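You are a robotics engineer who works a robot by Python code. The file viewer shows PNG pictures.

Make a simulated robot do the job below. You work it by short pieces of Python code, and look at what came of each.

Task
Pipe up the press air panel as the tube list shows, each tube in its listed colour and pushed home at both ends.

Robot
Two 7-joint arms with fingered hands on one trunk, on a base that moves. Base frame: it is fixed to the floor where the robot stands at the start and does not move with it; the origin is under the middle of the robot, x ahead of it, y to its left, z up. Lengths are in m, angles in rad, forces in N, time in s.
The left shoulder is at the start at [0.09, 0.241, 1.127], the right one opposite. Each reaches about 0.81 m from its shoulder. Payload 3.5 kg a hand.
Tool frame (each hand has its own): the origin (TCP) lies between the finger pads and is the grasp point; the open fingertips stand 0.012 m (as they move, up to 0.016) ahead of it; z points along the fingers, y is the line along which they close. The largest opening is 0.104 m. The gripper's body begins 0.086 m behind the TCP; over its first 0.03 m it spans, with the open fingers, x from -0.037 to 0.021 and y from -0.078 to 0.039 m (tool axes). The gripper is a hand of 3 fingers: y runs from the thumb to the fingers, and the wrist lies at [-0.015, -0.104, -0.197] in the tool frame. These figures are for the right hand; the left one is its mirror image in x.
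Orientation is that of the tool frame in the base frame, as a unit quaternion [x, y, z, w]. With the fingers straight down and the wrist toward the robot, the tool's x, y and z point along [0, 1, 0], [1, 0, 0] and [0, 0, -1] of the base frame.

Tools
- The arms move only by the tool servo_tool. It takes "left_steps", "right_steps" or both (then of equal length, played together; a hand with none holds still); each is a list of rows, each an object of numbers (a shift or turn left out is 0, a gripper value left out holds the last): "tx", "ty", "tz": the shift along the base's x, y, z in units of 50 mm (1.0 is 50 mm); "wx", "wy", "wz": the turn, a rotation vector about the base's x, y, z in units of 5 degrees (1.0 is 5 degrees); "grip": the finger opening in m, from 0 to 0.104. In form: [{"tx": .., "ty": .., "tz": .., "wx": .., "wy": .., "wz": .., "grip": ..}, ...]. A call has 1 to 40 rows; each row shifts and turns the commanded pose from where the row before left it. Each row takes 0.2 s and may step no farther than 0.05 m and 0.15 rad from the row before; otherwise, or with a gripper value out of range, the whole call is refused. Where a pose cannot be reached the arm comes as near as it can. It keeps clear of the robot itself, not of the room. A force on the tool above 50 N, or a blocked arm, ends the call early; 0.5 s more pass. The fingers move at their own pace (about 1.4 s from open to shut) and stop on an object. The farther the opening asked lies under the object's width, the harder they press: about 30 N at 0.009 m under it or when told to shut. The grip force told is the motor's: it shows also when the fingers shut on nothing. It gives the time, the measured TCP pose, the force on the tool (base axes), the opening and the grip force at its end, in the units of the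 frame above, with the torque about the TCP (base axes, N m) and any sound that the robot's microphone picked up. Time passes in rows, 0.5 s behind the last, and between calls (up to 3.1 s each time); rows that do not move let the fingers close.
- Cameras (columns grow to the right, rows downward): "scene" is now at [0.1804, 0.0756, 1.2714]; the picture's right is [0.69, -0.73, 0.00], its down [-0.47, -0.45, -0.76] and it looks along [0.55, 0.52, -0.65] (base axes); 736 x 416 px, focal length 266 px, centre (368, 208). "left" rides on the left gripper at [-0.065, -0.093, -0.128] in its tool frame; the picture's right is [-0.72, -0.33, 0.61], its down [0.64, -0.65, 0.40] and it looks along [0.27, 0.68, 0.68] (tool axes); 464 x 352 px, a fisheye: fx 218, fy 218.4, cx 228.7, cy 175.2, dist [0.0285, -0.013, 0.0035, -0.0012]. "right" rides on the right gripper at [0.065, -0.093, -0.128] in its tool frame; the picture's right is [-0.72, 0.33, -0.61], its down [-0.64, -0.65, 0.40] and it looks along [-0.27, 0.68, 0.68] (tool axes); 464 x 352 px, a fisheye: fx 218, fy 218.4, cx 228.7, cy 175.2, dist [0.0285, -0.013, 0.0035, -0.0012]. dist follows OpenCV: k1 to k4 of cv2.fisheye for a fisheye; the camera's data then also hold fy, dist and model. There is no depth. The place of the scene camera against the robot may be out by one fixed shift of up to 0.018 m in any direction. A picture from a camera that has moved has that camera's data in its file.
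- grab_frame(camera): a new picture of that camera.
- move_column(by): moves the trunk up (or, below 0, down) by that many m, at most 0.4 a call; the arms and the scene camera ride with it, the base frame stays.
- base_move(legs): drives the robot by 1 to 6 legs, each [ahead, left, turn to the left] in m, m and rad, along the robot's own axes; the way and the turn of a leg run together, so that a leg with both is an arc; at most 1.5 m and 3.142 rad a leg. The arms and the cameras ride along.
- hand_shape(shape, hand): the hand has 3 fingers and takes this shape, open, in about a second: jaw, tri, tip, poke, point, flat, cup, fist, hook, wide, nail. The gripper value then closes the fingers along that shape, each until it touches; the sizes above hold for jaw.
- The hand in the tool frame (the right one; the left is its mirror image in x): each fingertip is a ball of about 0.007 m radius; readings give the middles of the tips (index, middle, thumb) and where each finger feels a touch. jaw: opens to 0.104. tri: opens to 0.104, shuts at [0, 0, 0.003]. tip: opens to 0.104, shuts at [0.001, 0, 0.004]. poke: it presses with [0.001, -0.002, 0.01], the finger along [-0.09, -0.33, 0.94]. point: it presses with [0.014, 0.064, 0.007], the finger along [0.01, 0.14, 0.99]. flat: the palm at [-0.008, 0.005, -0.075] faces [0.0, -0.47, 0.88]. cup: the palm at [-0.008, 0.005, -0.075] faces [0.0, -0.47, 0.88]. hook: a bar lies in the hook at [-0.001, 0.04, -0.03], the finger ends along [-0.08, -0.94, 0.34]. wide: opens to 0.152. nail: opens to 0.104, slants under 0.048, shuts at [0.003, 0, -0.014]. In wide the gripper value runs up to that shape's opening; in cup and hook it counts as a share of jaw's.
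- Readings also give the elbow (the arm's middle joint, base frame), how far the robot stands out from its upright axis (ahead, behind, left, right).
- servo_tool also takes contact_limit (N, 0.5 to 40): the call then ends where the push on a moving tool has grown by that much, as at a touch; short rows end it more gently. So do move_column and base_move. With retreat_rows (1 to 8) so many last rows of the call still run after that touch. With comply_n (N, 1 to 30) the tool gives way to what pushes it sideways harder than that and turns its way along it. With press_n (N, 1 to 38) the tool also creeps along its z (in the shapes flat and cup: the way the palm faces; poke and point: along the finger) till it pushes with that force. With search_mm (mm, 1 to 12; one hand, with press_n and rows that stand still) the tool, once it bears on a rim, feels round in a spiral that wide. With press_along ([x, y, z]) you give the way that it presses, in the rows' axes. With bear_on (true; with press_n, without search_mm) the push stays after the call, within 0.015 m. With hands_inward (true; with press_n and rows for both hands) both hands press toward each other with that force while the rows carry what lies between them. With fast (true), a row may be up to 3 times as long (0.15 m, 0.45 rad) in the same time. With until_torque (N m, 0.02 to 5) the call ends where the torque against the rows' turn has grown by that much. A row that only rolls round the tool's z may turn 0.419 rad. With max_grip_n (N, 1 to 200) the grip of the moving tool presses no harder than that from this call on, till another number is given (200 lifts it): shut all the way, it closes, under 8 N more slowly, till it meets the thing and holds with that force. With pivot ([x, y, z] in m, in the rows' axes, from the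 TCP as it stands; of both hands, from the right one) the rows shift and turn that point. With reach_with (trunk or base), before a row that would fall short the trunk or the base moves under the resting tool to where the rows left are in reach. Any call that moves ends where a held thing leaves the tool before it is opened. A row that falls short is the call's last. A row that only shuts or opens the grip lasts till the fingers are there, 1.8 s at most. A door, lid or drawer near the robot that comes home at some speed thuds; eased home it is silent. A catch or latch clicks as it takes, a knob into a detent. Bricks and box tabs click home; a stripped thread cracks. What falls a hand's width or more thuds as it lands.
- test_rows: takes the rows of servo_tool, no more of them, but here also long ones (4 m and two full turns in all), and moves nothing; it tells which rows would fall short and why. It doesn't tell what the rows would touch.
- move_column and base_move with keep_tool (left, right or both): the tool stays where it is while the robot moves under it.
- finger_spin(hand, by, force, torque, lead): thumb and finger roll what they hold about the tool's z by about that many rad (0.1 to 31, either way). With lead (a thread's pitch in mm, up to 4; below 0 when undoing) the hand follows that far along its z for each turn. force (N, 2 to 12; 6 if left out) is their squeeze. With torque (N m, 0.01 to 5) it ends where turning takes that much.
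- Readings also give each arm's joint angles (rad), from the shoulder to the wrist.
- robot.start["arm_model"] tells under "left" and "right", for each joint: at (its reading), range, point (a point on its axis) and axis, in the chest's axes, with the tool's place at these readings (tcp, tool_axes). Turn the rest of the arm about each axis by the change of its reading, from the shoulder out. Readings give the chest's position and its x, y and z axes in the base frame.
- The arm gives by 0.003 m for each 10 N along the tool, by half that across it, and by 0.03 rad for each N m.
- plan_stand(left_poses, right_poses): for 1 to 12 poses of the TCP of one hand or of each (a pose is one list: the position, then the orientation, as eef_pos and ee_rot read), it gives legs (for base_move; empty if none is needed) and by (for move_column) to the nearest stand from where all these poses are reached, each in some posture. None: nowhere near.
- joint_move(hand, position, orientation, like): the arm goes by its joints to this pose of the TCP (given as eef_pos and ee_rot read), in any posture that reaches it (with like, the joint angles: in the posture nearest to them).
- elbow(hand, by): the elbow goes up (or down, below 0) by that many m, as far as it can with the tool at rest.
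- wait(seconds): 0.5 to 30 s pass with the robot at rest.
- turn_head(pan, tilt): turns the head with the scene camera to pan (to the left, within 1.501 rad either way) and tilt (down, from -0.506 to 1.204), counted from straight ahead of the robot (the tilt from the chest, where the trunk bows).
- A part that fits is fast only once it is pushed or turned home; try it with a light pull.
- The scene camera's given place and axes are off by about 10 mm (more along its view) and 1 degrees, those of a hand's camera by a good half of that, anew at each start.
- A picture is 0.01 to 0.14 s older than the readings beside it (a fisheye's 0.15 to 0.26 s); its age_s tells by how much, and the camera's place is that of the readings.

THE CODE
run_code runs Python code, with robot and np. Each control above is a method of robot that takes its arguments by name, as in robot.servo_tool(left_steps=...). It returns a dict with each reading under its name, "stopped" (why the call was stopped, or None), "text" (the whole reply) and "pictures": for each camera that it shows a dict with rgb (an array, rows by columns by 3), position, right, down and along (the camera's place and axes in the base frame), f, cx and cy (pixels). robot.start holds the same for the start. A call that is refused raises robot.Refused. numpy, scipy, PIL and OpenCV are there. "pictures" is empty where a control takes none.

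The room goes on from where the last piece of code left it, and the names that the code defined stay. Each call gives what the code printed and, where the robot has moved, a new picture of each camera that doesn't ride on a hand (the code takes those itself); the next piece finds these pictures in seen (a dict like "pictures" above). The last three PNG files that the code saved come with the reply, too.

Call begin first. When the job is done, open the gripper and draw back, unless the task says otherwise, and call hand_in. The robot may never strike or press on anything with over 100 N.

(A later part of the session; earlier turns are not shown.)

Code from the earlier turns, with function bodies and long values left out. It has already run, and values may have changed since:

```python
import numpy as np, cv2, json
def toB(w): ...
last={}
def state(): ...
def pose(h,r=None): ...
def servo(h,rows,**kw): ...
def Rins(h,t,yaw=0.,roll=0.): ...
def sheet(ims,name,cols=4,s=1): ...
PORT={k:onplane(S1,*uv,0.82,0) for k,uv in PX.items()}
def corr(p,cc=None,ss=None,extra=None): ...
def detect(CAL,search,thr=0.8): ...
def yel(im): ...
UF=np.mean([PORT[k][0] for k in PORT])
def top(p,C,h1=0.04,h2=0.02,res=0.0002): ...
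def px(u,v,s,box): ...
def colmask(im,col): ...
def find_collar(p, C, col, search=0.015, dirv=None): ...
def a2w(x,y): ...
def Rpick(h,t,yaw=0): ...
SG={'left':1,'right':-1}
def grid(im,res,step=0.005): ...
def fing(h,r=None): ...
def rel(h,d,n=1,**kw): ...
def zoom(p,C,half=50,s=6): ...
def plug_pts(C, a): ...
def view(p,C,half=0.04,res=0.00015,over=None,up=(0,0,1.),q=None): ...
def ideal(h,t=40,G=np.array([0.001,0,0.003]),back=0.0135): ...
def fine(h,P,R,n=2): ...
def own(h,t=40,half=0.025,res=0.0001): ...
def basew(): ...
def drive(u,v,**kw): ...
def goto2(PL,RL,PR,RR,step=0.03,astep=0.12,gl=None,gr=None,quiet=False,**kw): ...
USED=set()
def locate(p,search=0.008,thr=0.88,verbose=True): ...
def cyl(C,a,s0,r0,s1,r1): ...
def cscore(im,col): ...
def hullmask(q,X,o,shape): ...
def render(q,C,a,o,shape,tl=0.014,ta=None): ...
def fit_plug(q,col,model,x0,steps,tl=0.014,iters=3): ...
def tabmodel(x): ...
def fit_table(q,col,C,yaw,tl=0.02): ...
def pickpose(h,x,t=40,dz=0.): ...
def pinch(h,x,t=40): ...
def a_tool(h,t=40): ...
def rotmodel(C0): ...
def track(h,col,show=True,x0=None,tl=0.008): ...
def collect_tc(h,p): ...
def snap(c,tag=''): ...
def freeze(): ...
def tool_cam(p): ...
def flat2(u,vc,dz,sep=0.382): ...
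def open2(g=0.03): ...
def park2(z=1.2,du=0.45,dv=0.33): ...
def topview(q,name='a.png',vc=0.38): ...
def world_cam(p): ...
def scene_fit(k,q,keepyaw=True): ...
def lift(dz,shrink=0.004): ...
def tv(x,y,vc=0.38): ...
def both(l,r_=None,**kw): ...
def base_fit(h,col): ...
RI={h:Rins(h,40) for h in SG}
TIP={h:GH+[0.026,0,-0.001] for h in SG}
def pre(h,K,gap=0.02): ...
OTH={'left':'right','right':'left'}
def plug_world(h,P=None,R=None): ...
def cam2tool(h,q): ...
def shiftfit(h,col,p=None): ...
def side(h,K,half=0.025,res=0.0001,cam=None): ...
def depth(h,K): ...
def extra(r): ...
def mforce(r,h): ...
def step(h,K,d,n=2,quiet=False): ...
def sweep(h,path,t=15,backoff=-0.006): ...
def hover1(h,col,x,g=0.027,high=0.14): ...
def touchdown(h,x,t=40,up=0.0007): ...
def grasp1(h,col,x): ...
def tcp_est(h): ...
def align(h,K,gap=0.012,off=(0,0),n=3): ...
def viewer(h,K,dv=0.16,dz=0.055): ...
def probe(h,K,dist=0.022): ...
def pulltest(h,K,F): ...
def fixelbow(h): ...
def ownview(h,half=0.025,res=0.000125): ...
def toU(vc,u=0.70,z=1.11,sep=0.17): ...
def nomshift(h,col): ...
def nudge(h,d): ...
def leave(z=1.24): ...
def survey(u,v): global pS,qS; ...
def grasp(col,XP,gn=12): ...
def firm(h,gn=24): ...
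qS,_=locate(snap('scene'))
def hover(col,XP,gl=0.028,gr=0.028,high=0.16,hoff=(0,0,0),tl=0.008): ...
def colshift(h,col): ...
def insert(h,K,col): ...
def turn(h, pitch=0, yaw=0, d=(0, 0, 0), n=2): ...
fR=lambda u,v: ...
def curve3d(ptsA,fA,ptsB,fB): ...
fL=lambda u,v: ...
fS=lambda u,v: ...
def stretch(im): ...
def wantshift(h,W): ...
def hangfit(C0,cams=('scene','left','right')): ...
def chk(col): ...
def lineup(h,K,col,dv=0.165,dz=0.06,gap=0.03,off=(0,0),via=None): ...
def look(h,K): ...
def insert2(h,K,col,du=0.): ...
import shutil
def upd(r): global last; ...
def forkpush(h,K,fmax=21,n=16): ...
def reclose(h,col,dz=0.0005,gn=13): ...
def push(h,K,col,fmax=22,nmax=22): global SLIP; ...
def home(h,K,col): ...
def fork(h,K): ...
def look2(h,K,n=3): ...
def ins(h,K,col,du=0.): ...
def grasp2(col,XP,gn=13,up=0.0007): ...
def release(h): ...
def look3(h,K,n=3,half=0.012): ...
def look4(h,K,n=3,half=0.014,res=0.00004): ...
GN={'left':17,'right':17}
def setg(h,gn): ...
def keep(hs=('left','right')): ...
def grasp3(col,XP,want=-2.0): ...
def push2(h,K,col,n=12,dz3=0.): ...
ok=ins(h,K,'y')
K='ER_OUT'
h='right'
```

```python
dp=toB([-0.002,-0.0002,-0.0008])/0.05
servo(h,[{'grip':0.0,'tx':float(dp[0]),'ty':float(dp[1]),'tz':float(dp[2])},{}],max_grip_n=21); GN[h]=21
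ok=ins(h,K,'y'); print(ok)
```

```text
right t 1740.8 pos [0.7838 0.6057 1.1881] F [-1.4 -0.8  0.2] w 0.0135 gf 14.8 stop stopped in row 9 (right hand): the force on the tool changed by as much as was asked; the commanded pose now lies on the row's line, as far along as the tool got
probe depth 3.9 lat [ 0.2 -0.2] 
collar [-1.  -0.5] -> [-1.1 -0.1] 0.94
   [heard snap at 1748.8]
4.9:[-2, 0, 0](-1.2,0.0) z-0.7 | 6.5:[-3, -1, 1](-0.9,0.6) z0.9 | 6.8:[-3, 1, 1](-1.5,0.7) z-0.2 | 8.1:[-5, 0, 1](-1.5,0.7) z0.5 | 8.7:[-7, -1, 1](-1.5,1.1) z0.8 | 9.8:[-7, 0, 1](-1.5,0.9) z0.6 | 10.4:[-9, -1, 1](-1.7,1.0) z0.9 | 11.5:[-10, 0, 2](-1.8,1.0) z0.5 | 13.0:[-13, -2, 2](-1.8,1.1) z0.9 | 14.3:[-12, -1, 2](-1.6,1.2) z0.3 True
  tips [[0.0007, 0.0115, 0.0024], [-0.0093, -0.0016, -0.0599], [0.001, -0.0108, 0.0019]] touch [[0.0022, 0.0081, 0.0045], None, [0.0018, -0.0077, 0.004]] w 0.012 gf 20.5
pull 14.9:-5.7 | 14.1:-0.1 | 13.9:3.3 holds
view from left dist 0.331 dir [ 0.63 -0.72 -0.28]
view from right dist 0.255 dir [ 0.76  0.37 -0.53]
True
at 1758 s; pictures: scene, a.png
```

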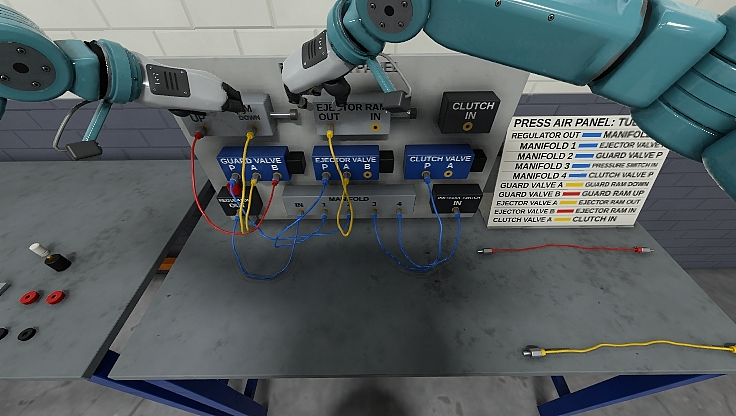

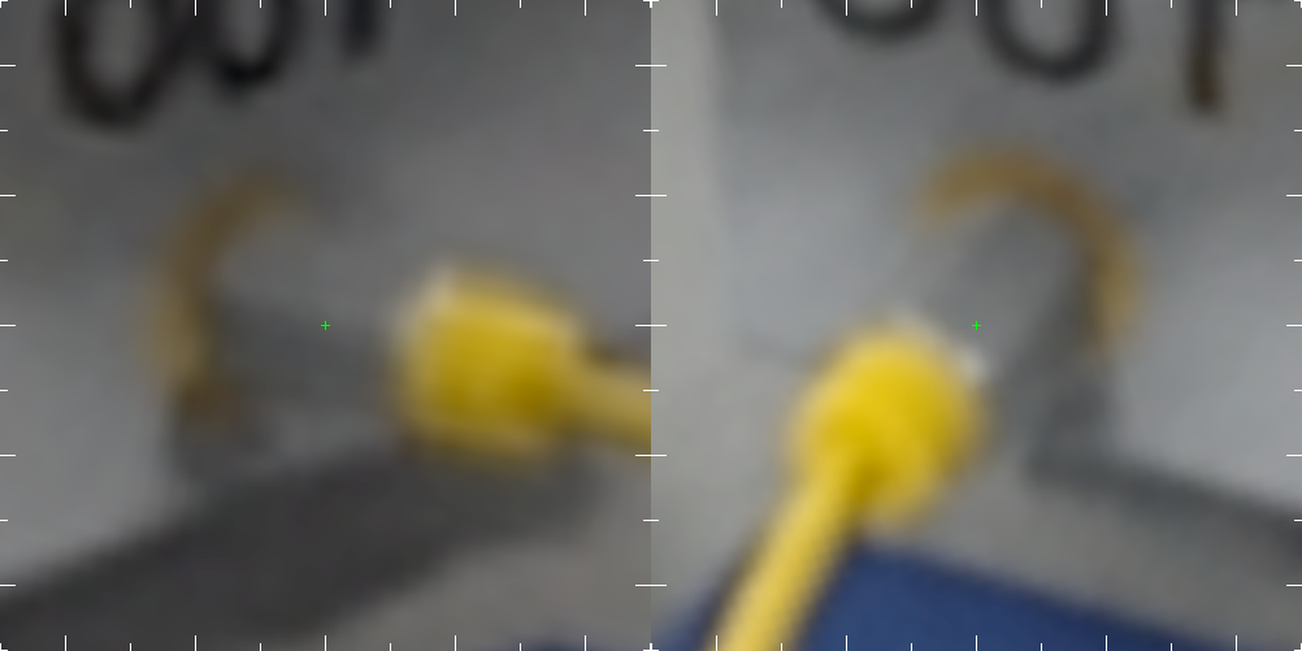

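```python
for hh in SG: servo(hh,[{'grip':0.027}],max_grip_n=13)
leave(1.27); park2(z=1.22,du=0.43)
survey(0.188,0.01)
XP=scene_fit('r2',qS)
ims=hover('r',XP,gl=0.026,gr=0.026,high=0.16,hoff=(-0.04,0,0))
sheet(ims,'a.png',2,1.2)
```

```text
base [0.1892 0.0114 0.0034] None
locate scene 3 extra mm/mrad [-0.3 -0.5  0.5 -0.   0.   0.6] mean off [ 0.  -0.1 -0.2] rms 0.01
[1.288, 1.414, -0.92, 2.323, 1.23, -1.227, -0.028] [1.637, 1.463, -1.293, 2.32, 1.257, -1.15, -0.028]
r2 left [0.728  0.2061] 90.0 0.963
r2 right [ 0.7261 -0.1781] -94.5 0.976
[0.965, 0.314, -1.419, 1.323, 0.079, -1.571, 0.885] [1.124, 0.316, -1.674, 1.333, 0.274, -1.55, 1.045]
left hand-cam shift [-1.   0.5] tube dyaw 5.1 0.99
right hand-cam shift [0.1 0. ] tube dyaw -7.5 0.981
at 1773 s; pictures: scene, a.png
```

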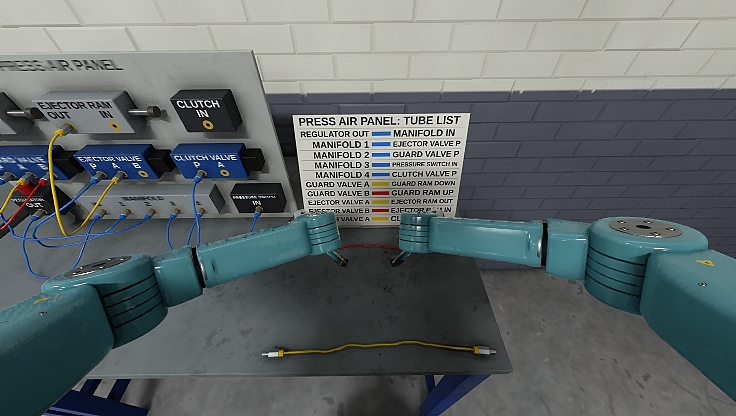

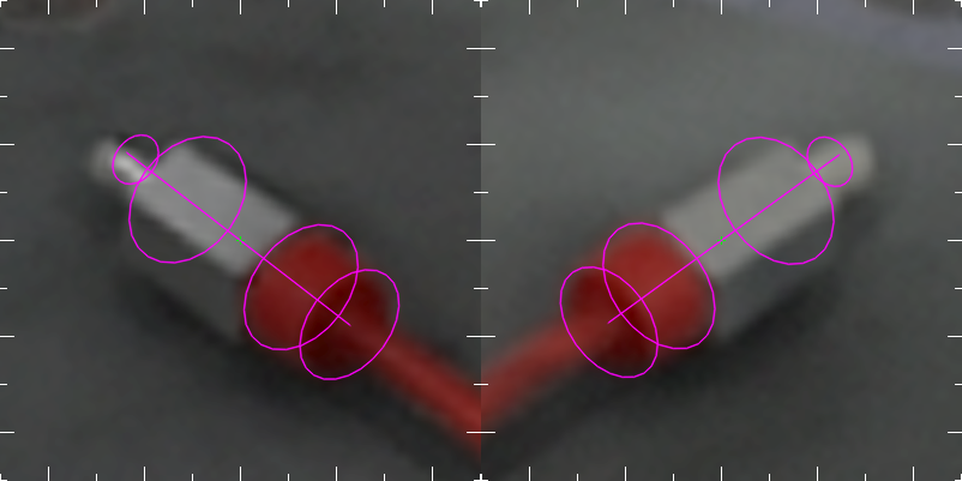

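```python
XP['left'][2]+=np.radians(2.5); XP['right'][2]-=np.radians(3)
grasp3('r',XP)
sheet([ownview('left',0.025,0.0001),ownview('right',0.025,0.0001)],'a.png',2,1.0)
```

```text
left touch z 0.871 True xy err [-0.2 -0.9]
  open [ 0.2 -1.8] [0.1 0.1 0.5] soft [ 0.3 -2. ] left t 1780.2 pos [0.727  0.2161 0.8712] F [-0.7 -0.3  0.3] w 0.0162 gf 7.0 stop None
right touch z 0.8723 True xy err [-1.1  0.9]
  open [-1.2 -2.5] [ 0.  -0.   0.2] soft [-0.8 -2.4] right t 1786.8 pos [ 0.7247 -0.1879  0.8723] F [-0.3 -0.6 -1.1] w 0.0163 gf 3.4 stop None
left col [ 0.3 -2.2] 0.98 w 0.0156 gf 16.3 | right col [-0.8 -2.3] 0.97 w 0.0146 gf 7.4 | 
  tips [[-0.0008, 0.0126, 0.002], [0.0078, -0.0033, -0.0586], [-0.0001, -0.0117, 0.0026]] touch [[-0.0006, 0.0091, 0.0032], None, [-0.0001, -0.0073, 0.0032]] w 0.0156 gf 16.3
  tips [[0.0008, 0.0113, 0.0049], [-0.0081, -0.0032, -0.0581], [-0.0004, -0.0149, 0.0019]] touch [[0.001, 0.0075, 0.0031], None, [0.0002, -0.0081, 0.0036]] w 0.0146 gf 7.4
at 1788 s; pictures: scene, a.png
```

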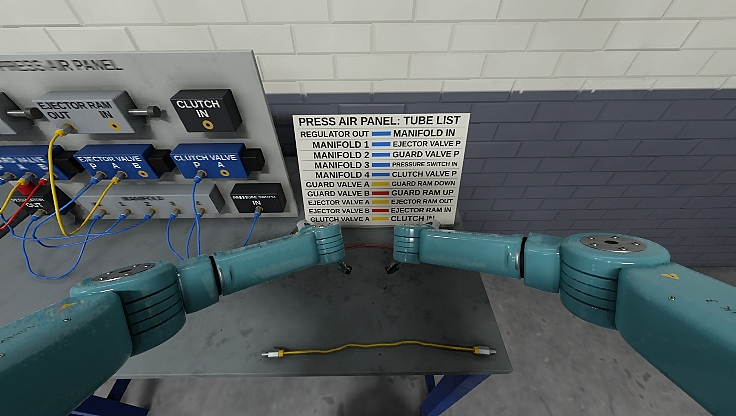

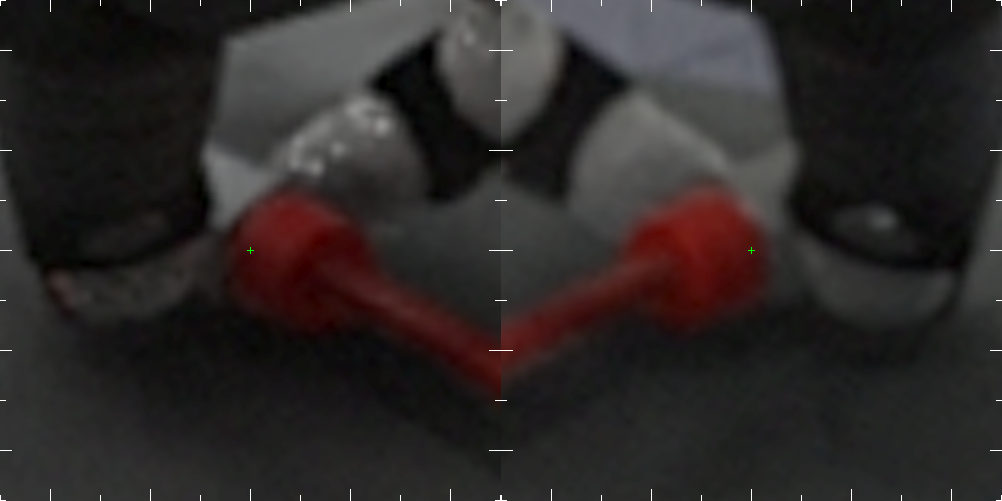

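```python
keep(); lift(0.06,0.008); keep(); chk('r')
goto2(*flat2(0.66,0.013,0.20,0.365),step=0.02,quiet=True)
toU(0.013,z=1.17); keep(); chk('r')
drive(0.19,0.58); keep(); chk('r')
for h in SG: fixelbow(h)
print(pose('left')[0],pose('right')[0])
K='EV_B'; h='right'
def lineup2(h,K,col,Pv,Rv,gap=0.03):
    T={h:(pre(h,K,gap),RI[h]),OTH[h]:(np.array(Pv),Rv)}
    goto2(*T['left'],*T['right'],step=0.02,quiet=True)
    align(h,K,0.012); keep(); chk(col); print(last['left_joint angles'],last['right_joint angles']); look(h,K)
goto2([0.715,0.675,1.15],Rins('left',48,6),[0.72,0.50,1.10],RI['right'],step=0.02,quiet=True)
lineup2(h,K,'r',[0.745,0.68,1.133],Rins('left',52,8))
shutil.copy('a.png','b.png'); sheet(look2(h,K),'a.png',2,0.8)
```

```text
keep right 7.4 -> 11.8
  tips [[-0.0008, 0.0126, 0.002], [0.0078, -0.0033, -0.0586], [-0.0001, -0.0117, 0.0026]] touch [[-0.0003, 0.0091, 0.0028], None, [-0.0003, -0.0075, 0.0027]] w 0.0156 gf 16.4
  tips [[0.0013, 0.0121, 0.0043], [-0.0078, -0.0023, -0.0598], [0.0014, -0.0126, 0.0031]] touch [[0.0012, 0.0079, 0.0038], None, [0.0012, -0.0074, 0.003]] w 0.0116 gf 12.4
left col [ 0.1 -1.9] 0.96 w 0.0156 gf 16.4 | right col [-0.9 -1.8] 0.95 w 0.0116 gf 12.4 | 
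left col [ 0.7 -1.2] 0.95 w 0.0158 gf 16.1 | right col [-0.3 -2.2] 0.93 w 0.0128 gf 12.6 | 
base [ 0.1953  0.5791 -0.0076] None
left col [-0.8 -1.3] 0.96 w 0.0151 gf 16.2 | right col [-0.9 -1.7] 0.96 w 0.0128 gf 12.4 | 
[0.6859 0.6632 1.1701] [0.6845 0.4922 1.17  ]
align errs [[-1.6, 0.4, 0.8], [0.5, 0.2, 1.3], [0.5, -0.4, 0.2]] final [ 0.3  0.4 -0.6] 
left col [-0.4 -1. ] 0.94 w 0.0156 gf 16.0 | right col [-0.7 -1.7] 0.97 w 0.012 gf 12.2 | 
[1.536, 0.792, -1.669, 2.005, 0.562, -0.702, -0.049] [1.218, 0.545, -1.316, 1.628, 1.031, -0.73, -0.7]
tip-port mm [-11.8  -0.4   0.3]
at 1810 s; pictures: scene, b.png, a.png
```

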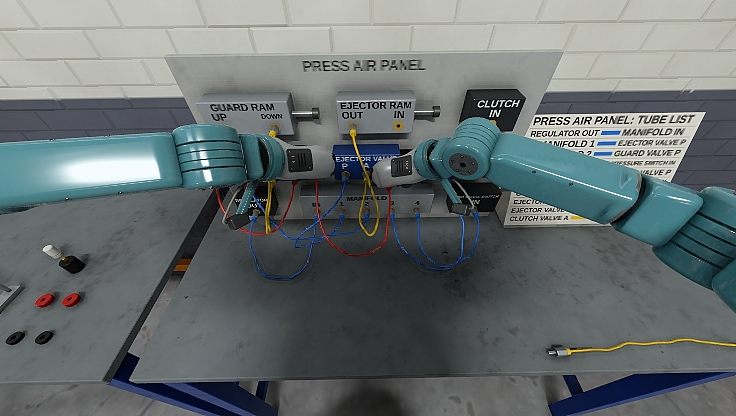

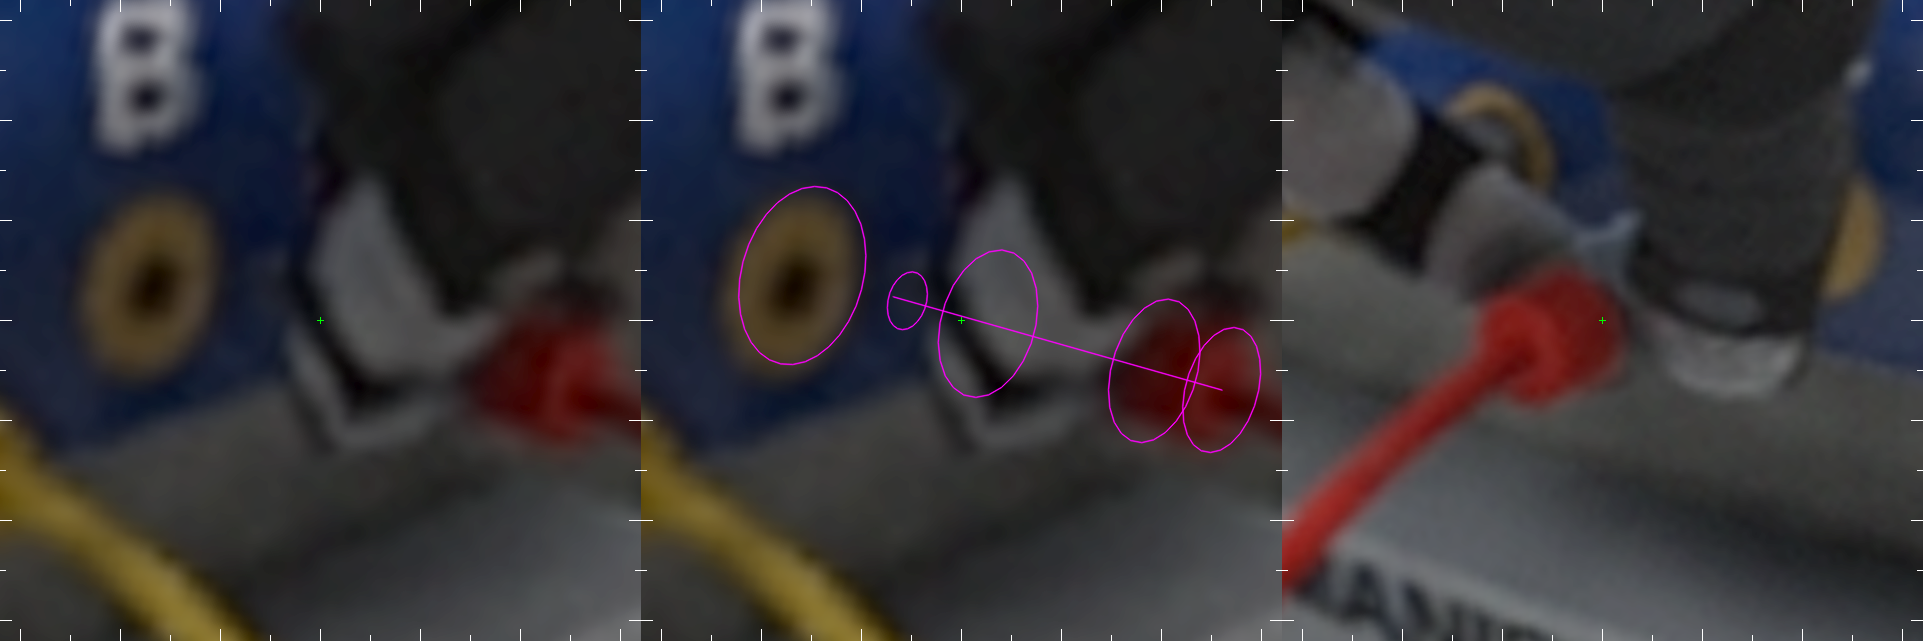

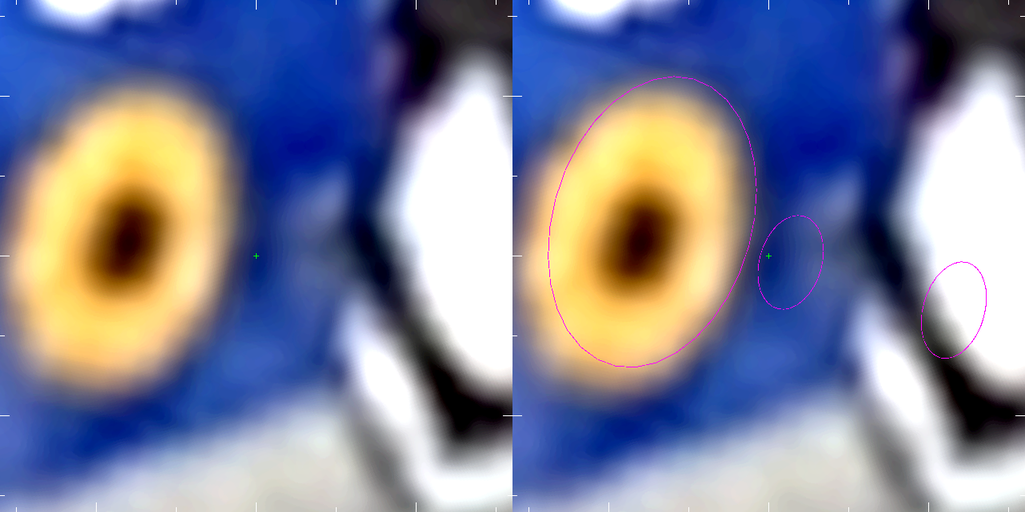

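```python
rel(h,[0.008,0.0003,-0.0013],3); state(); print((tcp_est(h)+TIP[h]-PORT[K])*1000); chk('r')
sheet(look4(h,K),'a.png',2,1.0)
```

```text
right t 1811.3 pos [0.7743 0.5331 1.0678] F [0.5 0.  0.4] w 0.012 gf 12.5 stop None
[-5.03    0.5266 -0.955 ]
left col [-0.5 -0.8] 0.93 w 0.0147 gf 16.0 | right col [-0.7 -1.6] 0.97 w 0.012 gf 12.2 | 
gap 5.1
at 1812 s; pictures: scene, a.png
```

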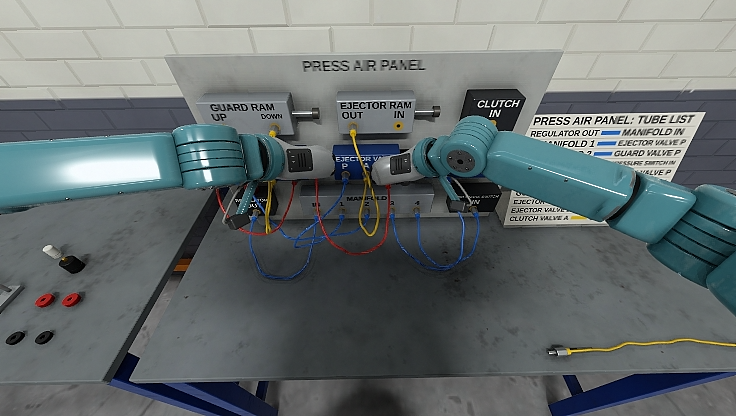

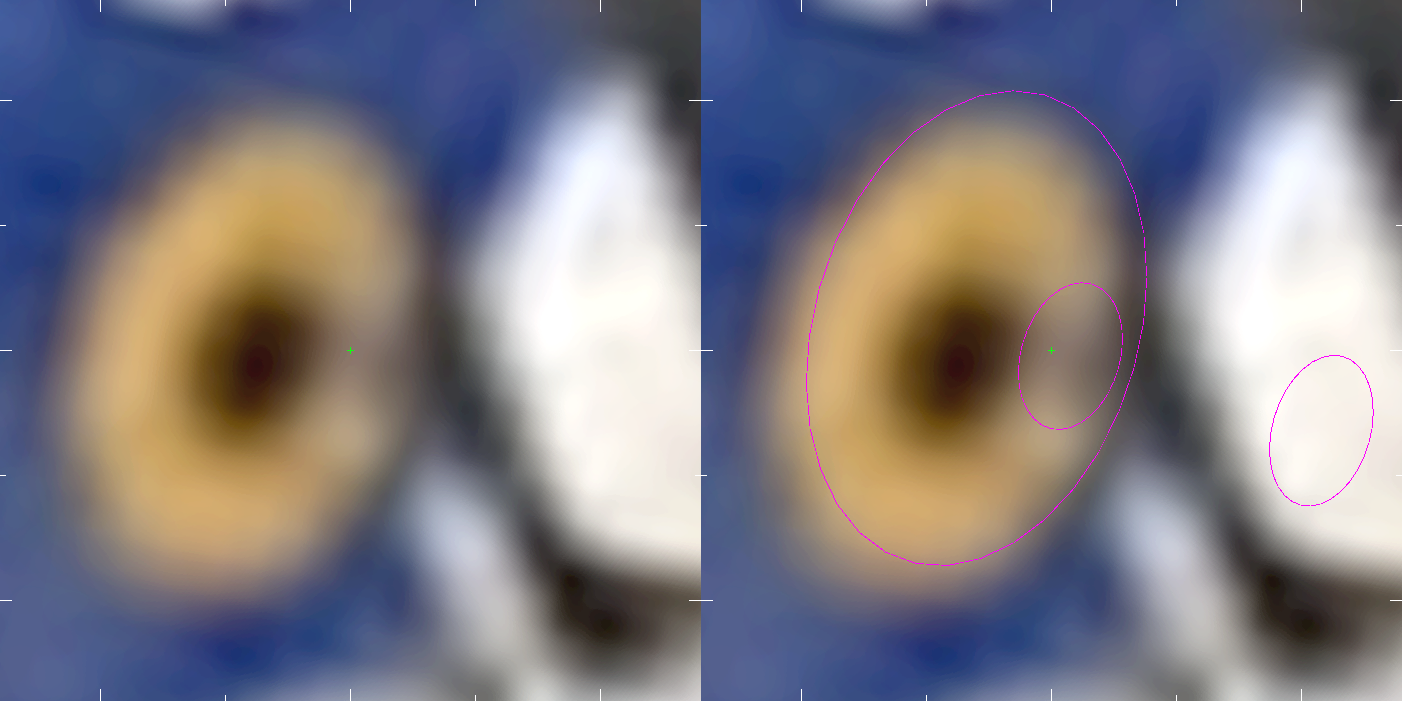

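```python
dp=toB([-0.002,0.0002,-0.0007])/0.05
servo(h,[{'grip':0.0,'tx':float(dp[0]),'ty':float(dp[1]),'tz':float(dp[2])},{}],max_grip_n=21); GN[h]=21
RELD=[[-0.010,-0.002,0.022],[-0.03,-0.05,0.03]]
ok=ins(h,K,'r'); print(ok); chk('r')
RELD=[[-0.010,0,0.022],[-0.04,0,0.05]]
```

```text
right t 1815.0 pos [0.7856 0.533  1.0661] F [-0.4 -0.8 -1.6] w 0.0119 gf 13.9 stop stopped in row 9 (right hand): the force on the tool changed by as much as was asked; the commanded pose now lies on the row's line, as far along as the tool got
probe depth 5.7 lat [ 0.5 -2.4] 
collar [-0.2 -1.8] -> [-0.9 -1.9] 0.97
   [heard snap at 1823.7]
7.4:[-3, -1, 0](-1.0,0.0) z-1.4 | 7.0:[-4, 0, 0](-1.2,-0.9) z-1.1 | 9.9:[-3, 1, 0](-1.3,-0.9) z-1.8 | 10.4:[-5, 1, 0](-1.4,-0.8) z-1.7 | 9.5:[-6, 1, 0](-1.7,-0.7) z-2.0 | 10.2:[-8, -1, 0](-1.7,-0.8) z-2.3 | 11.1:[-9, 0, 1](-1.7,-0.7) z-1.6 | 11.9:[-11, -1, 1](-1.8,-0.6) z-1.8 | 13.5:[-13, -1, 1](-1.9,-0.6) z-1.3 | 16.8:[-11, -1, 0](-1.5,-0.8) z-1.6 True
  tips [[0.0011, 0.0112, 0.0028], [-0.0078, -0.0023, -0.0598], [0.001, -0.0131, 0.0033]] touch [[0.0009, 0.0066, 0.0042], None, [0.0006, -0.0082, 0.0044]] w 0.0111 gf 20.9
pull 16.2:-4.4 | 14.9:-2.8 | 14.8:0.2 | 14.3:1.8 | 13.8:5.0 holds
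view from left dist 0.324 dir [ 0.67 -0.68 -0.31]
view from right dist 0.263 dir [ 0.71  0.55 -0.43]
True
left col [-0.6 -0.2] 0.93 w 0.0156 gf 7.6 | right col [-2.8 10.7] 0.67 w 0.029 gf 0.1 |
at 1833 s; pictures: scene, a.png
```

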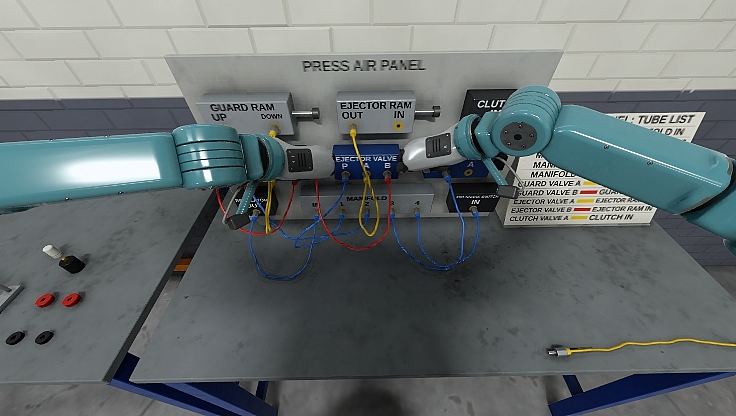

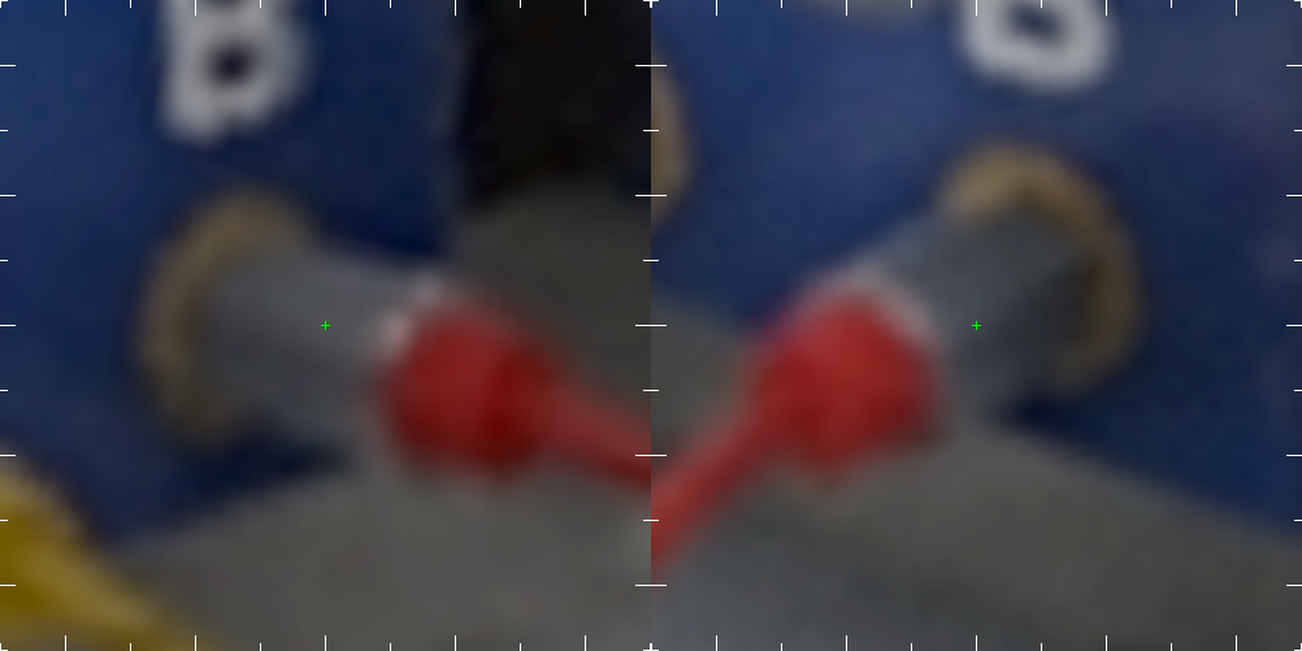

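```python
keep(('left',)); K='ER_IN'; h='left'
goto2([0.67,0.665,1.20],RI['left'],[0.70,0.40,1.20],Rins('right',48,-6),step=0.025,quiet=True)
goto2([0.67,0.525,1.215],RI['left'],[0.71,0.35,1.24],Rins('right',52,-8),step=0.025,quiet=True); keep(('left',))
Pv,Rv=viewer('right',K,0.165,0.065)
T={'left':(pre(h,K,0.03),RI[h]),'right':(Pv,Rv)}
goto2(*T['left'],*T['right'],step=0.02,quiet=True); align(h,K,0.012); print(last['left_joint angles']); look(h,K); shutil.copy('a.png','b.png')
rel(h,[0.0075,0,0],3); state(); print((tcp_est(h)+TIP[h]-PORT[K])*1000,colshift(h,'r'),last[h+'_grip_force'])
sheet(look4(h,K),'a.png',2,1.0)
```

```text
keep left 7.6 -> 12.2
align errs [[0.5, -1.1, -0.8], [-0.2, -0.0, 0.9], [0.6, 0.6, -0.5]] final [ 1.  -0.2  0. ] 
[1.747, 0.281, -1.642, 1.503, 1.25, -0.709, -0.379]
tip-port mm [-12.5   0.3  -0.3]
left t 1842.4 pos [0.7739 0.5159 1.1889] F [-0.1 -0.8 -0.2] w 0.0129 gf 12.7 stop None
[-4.8214  0.0945 -0.0859] (array([-0.3879,  0.3138]), np.float64(0.9512206315994263)) 12.3
gap 5.2
at 1843 s; pictures: scene, b.png, a.png
```

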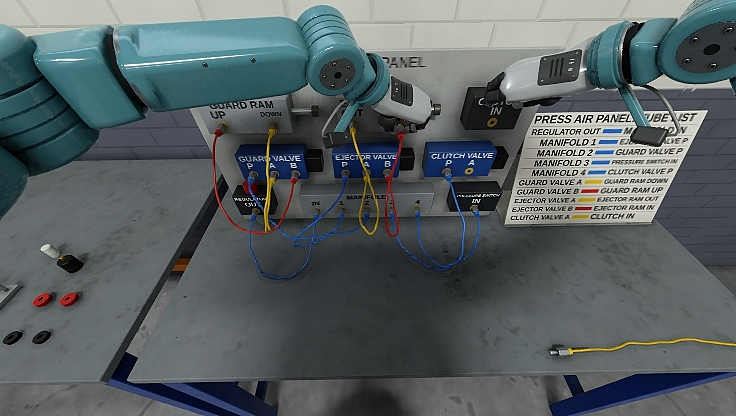

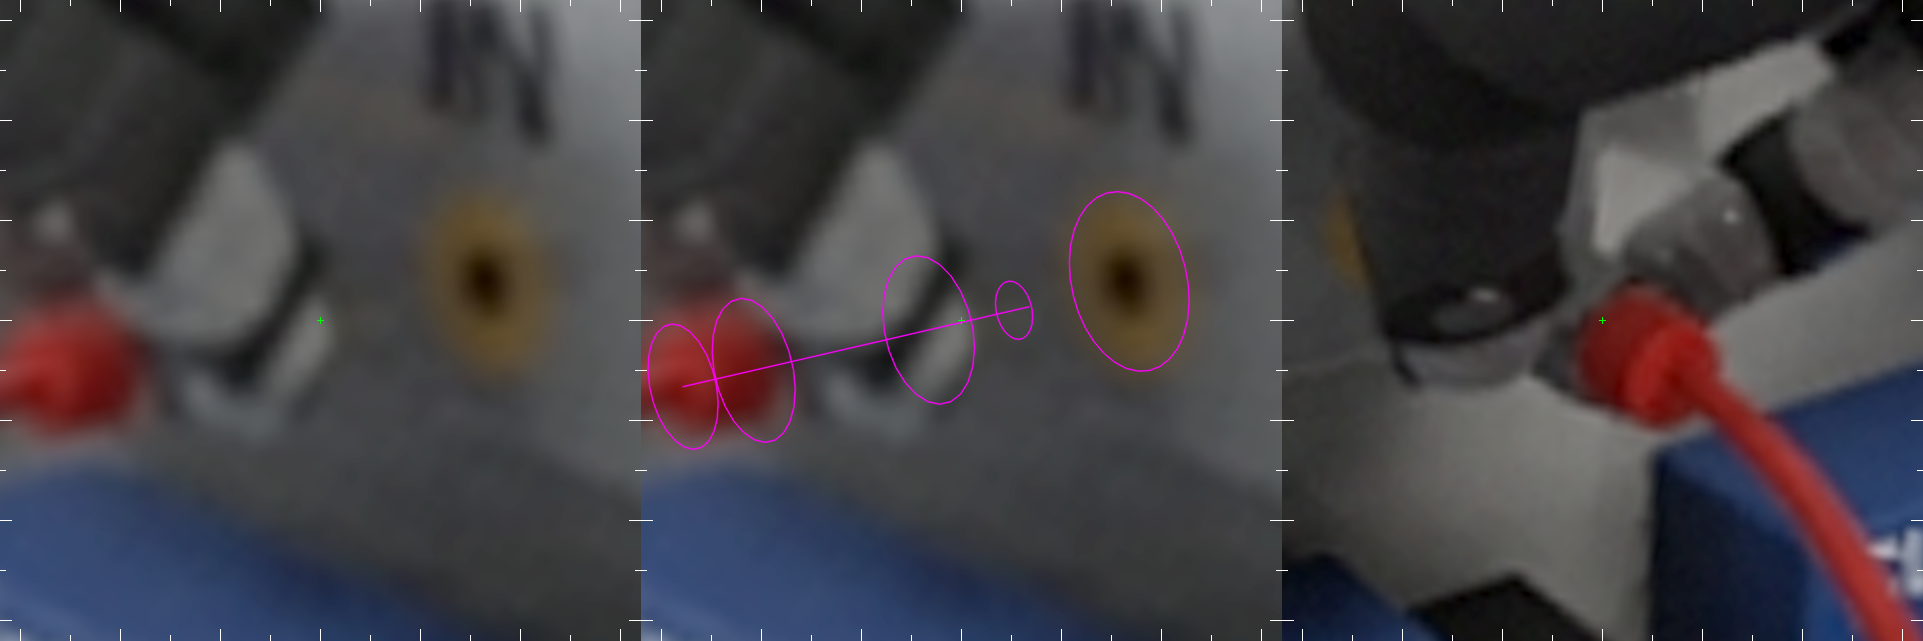

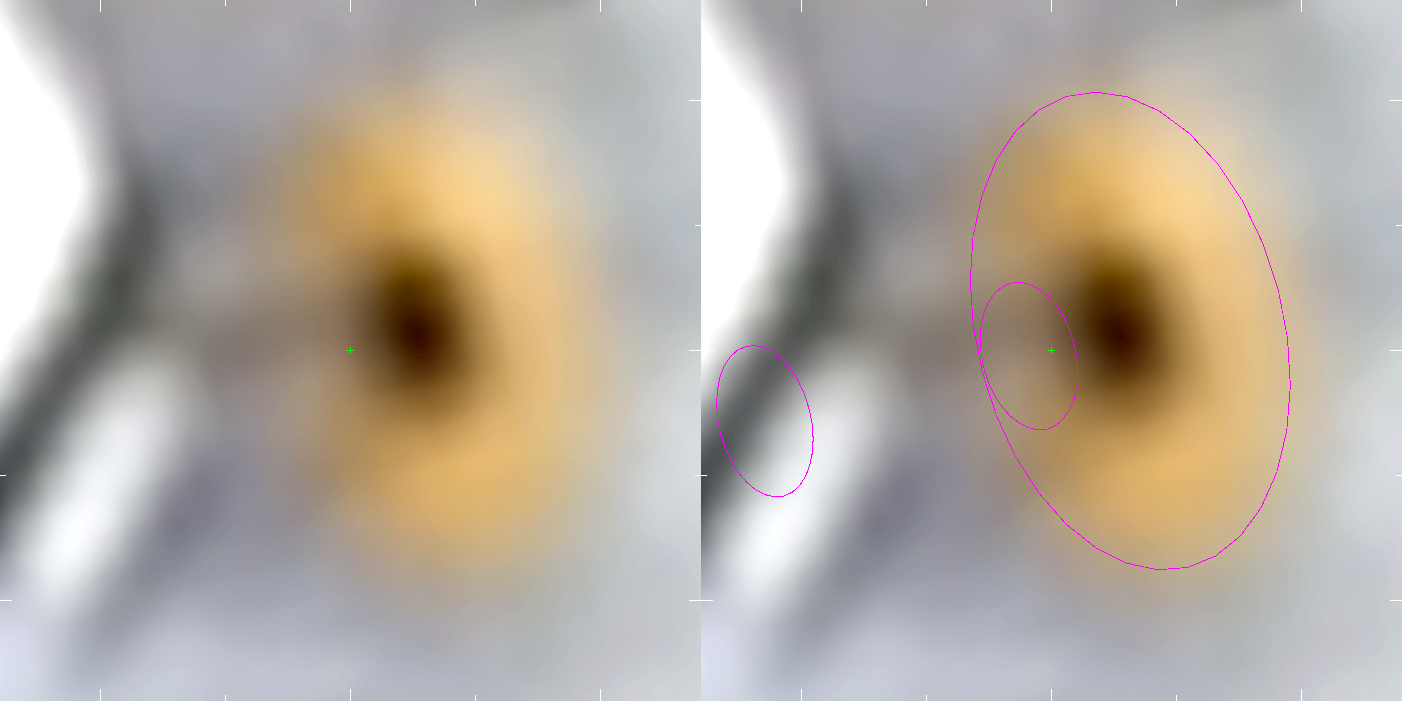

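```python
dp=toB([-0.002,-0.0002,-0.0004])/0.05
servo(h,[{'grip':0.0,'tx':float(dp[0]),'ty':float(dp[1]),'tz':float(dp[2])},{}],max_grip_n=18); GN[h]=18
ok=ins(h,K,'r'); print(ok)
```

```text
left t 1846.3 pos [0.7854 0.5151 1.1896] F [-1.8 -0.4  0.3] w 0.0119 gf 11.6 stop stopped in row 10 (left hand): the force on the tool changed by as much as was asked; the commanded pose now lies on the row's line, as far along as the tool got
probe depth 5.5 lat [-0.3  1. ] 
collar [-0.   0.5] -> [-0.5  1.3] 0.95
7.1:[-3, 0, 0](-0.0,1.5) z-0.2 | 8.4:[-4, 3, 1](-0.2,4.3) z0.8 False
  tips [[-0.0053, 0.0116, 0.004], [0.0081, -0.0029, -0.0582], [-0.002, -0.0112, 0.0018]] touch [[-0.0052, 0.0082, 0.0047], None, [-0.0018, -0.0072, 0.0036]] w 0.011 gf 18.4
  depth 7.5 lat [1.2 0.4] F [1.5 1.9 2.3] gf 18.1  
JAM, eased back
tip-port mm [7.9 1.3 0.4]
False
at 1849 s; pictures: scene, a.png
```

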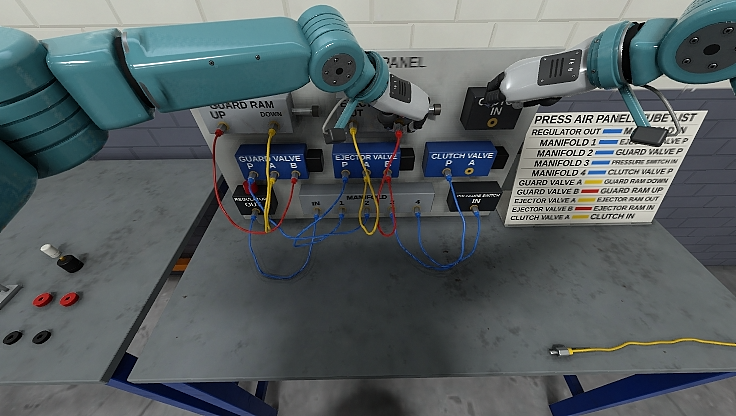

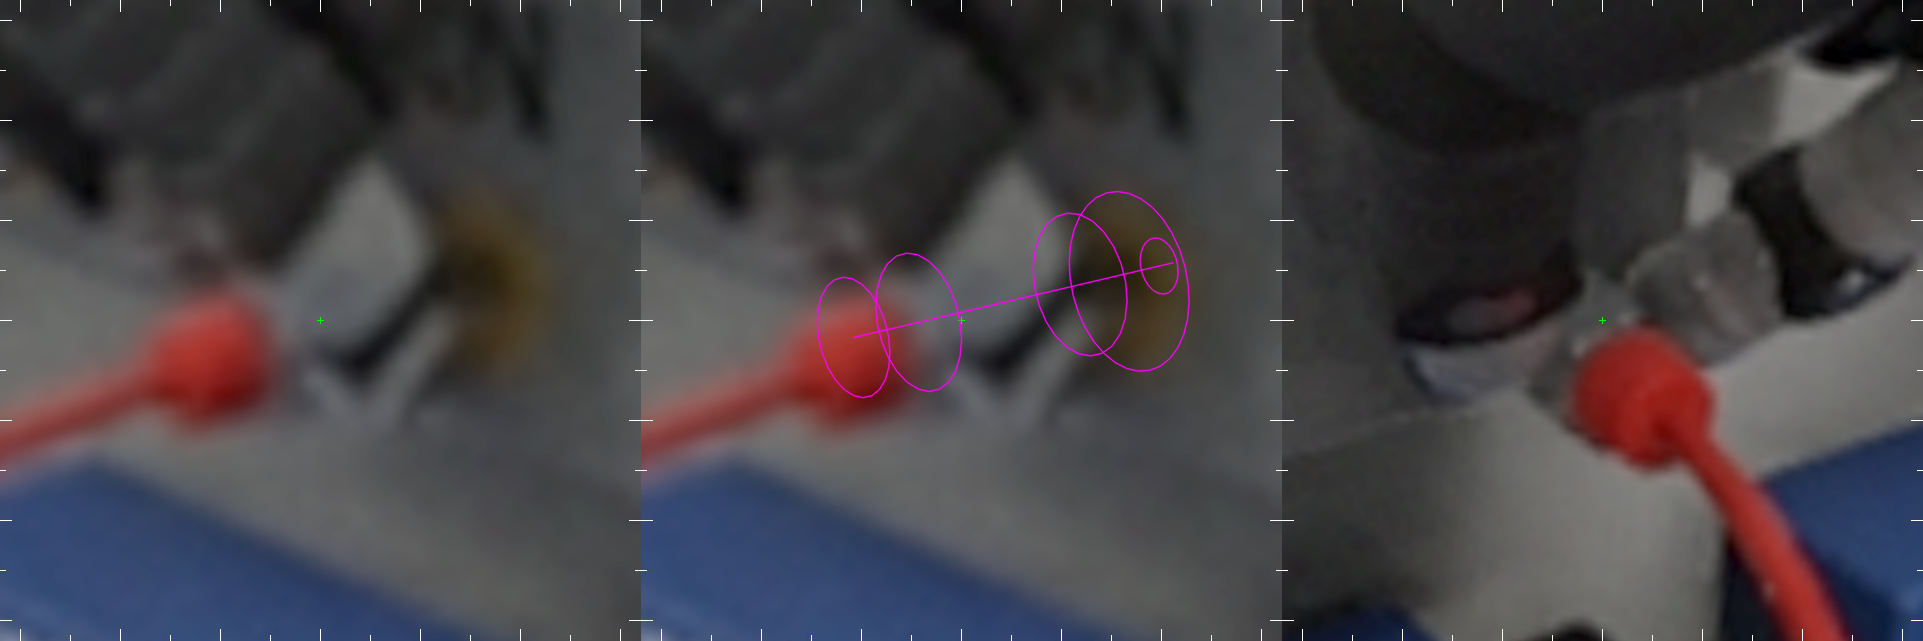

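```python
r=servo(h,[{'grip':0.0},{},{}],max_grip_n=12); GN[h]=12; fing(h); print(mforce(r,h).round(1),colshift(h,'r'),(pose(h)[0]+TIP[h]-PORT[K])*1000)
r,F=step(h,K,[0.0015,0,0]); fing(h); print(colshift(h,'r'))
look(h,K)
```

```text
tips [[-0.0012, 0.0128, 0.0034], [0.0081, -0.0029, -0.0582], [-0.002, -0.0119, 0.0027]] touch [[-0.0025, 0.008, 0.0043], None, [-0.0036, -0.0059, 0.0034]] w 0.0134 gf 5.3
[0.4 0.2 0.8] (array([0.4762, 3.58  ]), np.float64(0.951172947883606)) [ 5.6696  0.3333 -0.3989]
  depth 5.8 lat [ 0.3 -0.1] F [-1.7 -0.5  0.1] gf 5.3  
  tips [[-0.0012, 0.0128, 0.0034], [0.0082, -0.0034, -0.0571], [-0.002, -0.0119, 0.0027]] touch [[-0.0021, 0.0081, 0.0046], None, [-0.0026, -0.0061, 0.0049]] w 0.0141 gf 5.3
(array([1.1357, 3.8865]), np.float64(0.9478365778923035))
tip-port mm [ 6.2  0.3 -0.1]
at 1851 s; pictures: scene, a.png
```

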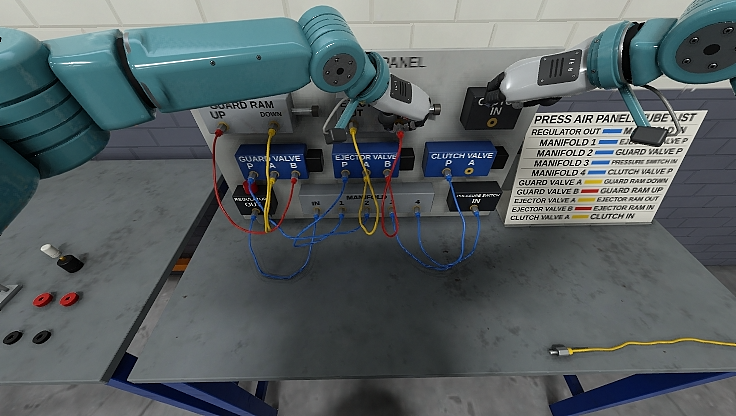

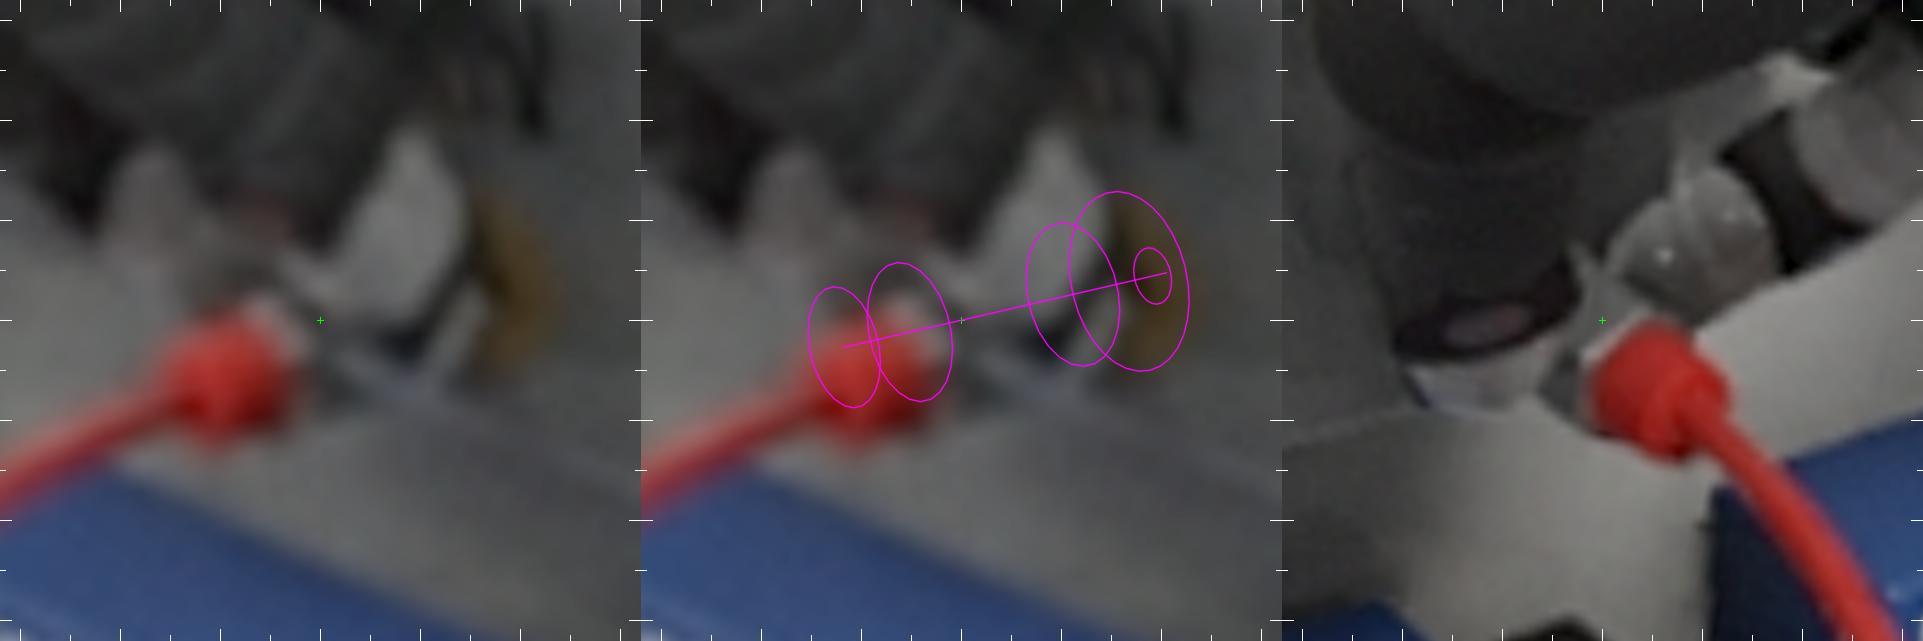

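```python
def coldepth(h,K,col,x0=None):
    po=snap(OTH[h]); q=corr(po); x0=x0 if x0 is not None else [UF-0.032,PORT[K][2]-0.002,0.2]
    m=lambda x:(np.array([x[0],PORT[K][1],x[1]]),np.array([1.,0,0]),np.array([np.cos(x[2]),0,np.sin(x[2])]))
    x,sc=fit_plug(q,col,m,x0,[0.002,0.002,0.2],0.003,iters=2); return np.array([x[0]+0.0385-UF,x[1]-PORT[K][2]])*1000,sc
print(coldepth(h,K,'r'))
for d in([0.0005,0,0.0012],[0.0005,0,0.0011],[0.001,0,0.0004]):
    r,F=step(h,K,d); print('     own',colshift(h,'r')[0].round(1),'side',coldepth(h,K,'r')[0].round(1))
look(h,K)
```

```text
(array([ 4.0849, -3.9946]), np.float64(0.9775180816650391))
  depth 7.3 lat [0.2 0.7] F [-2.3  0.1 -0.3] gf 11.1  
     own [1.2 3.6] side [ 4.  -2.2]
  depth 8.7 lat [0.1 2.9] F [-2.  -0.3  1.6] gf 5.0  
     own [ 1.2 12.6] side [  4.6 -10.2]
  depth 8.6 lat [-0.   2.6] F [-0.7 -0.2  2. ] gf 5.2  
     own [ 0.9 12.7] side [  4.4 -10.7]
tip-port mm [ 9.  -0.1  2.6]
at 1854 s; pictures: scene, a.png
```

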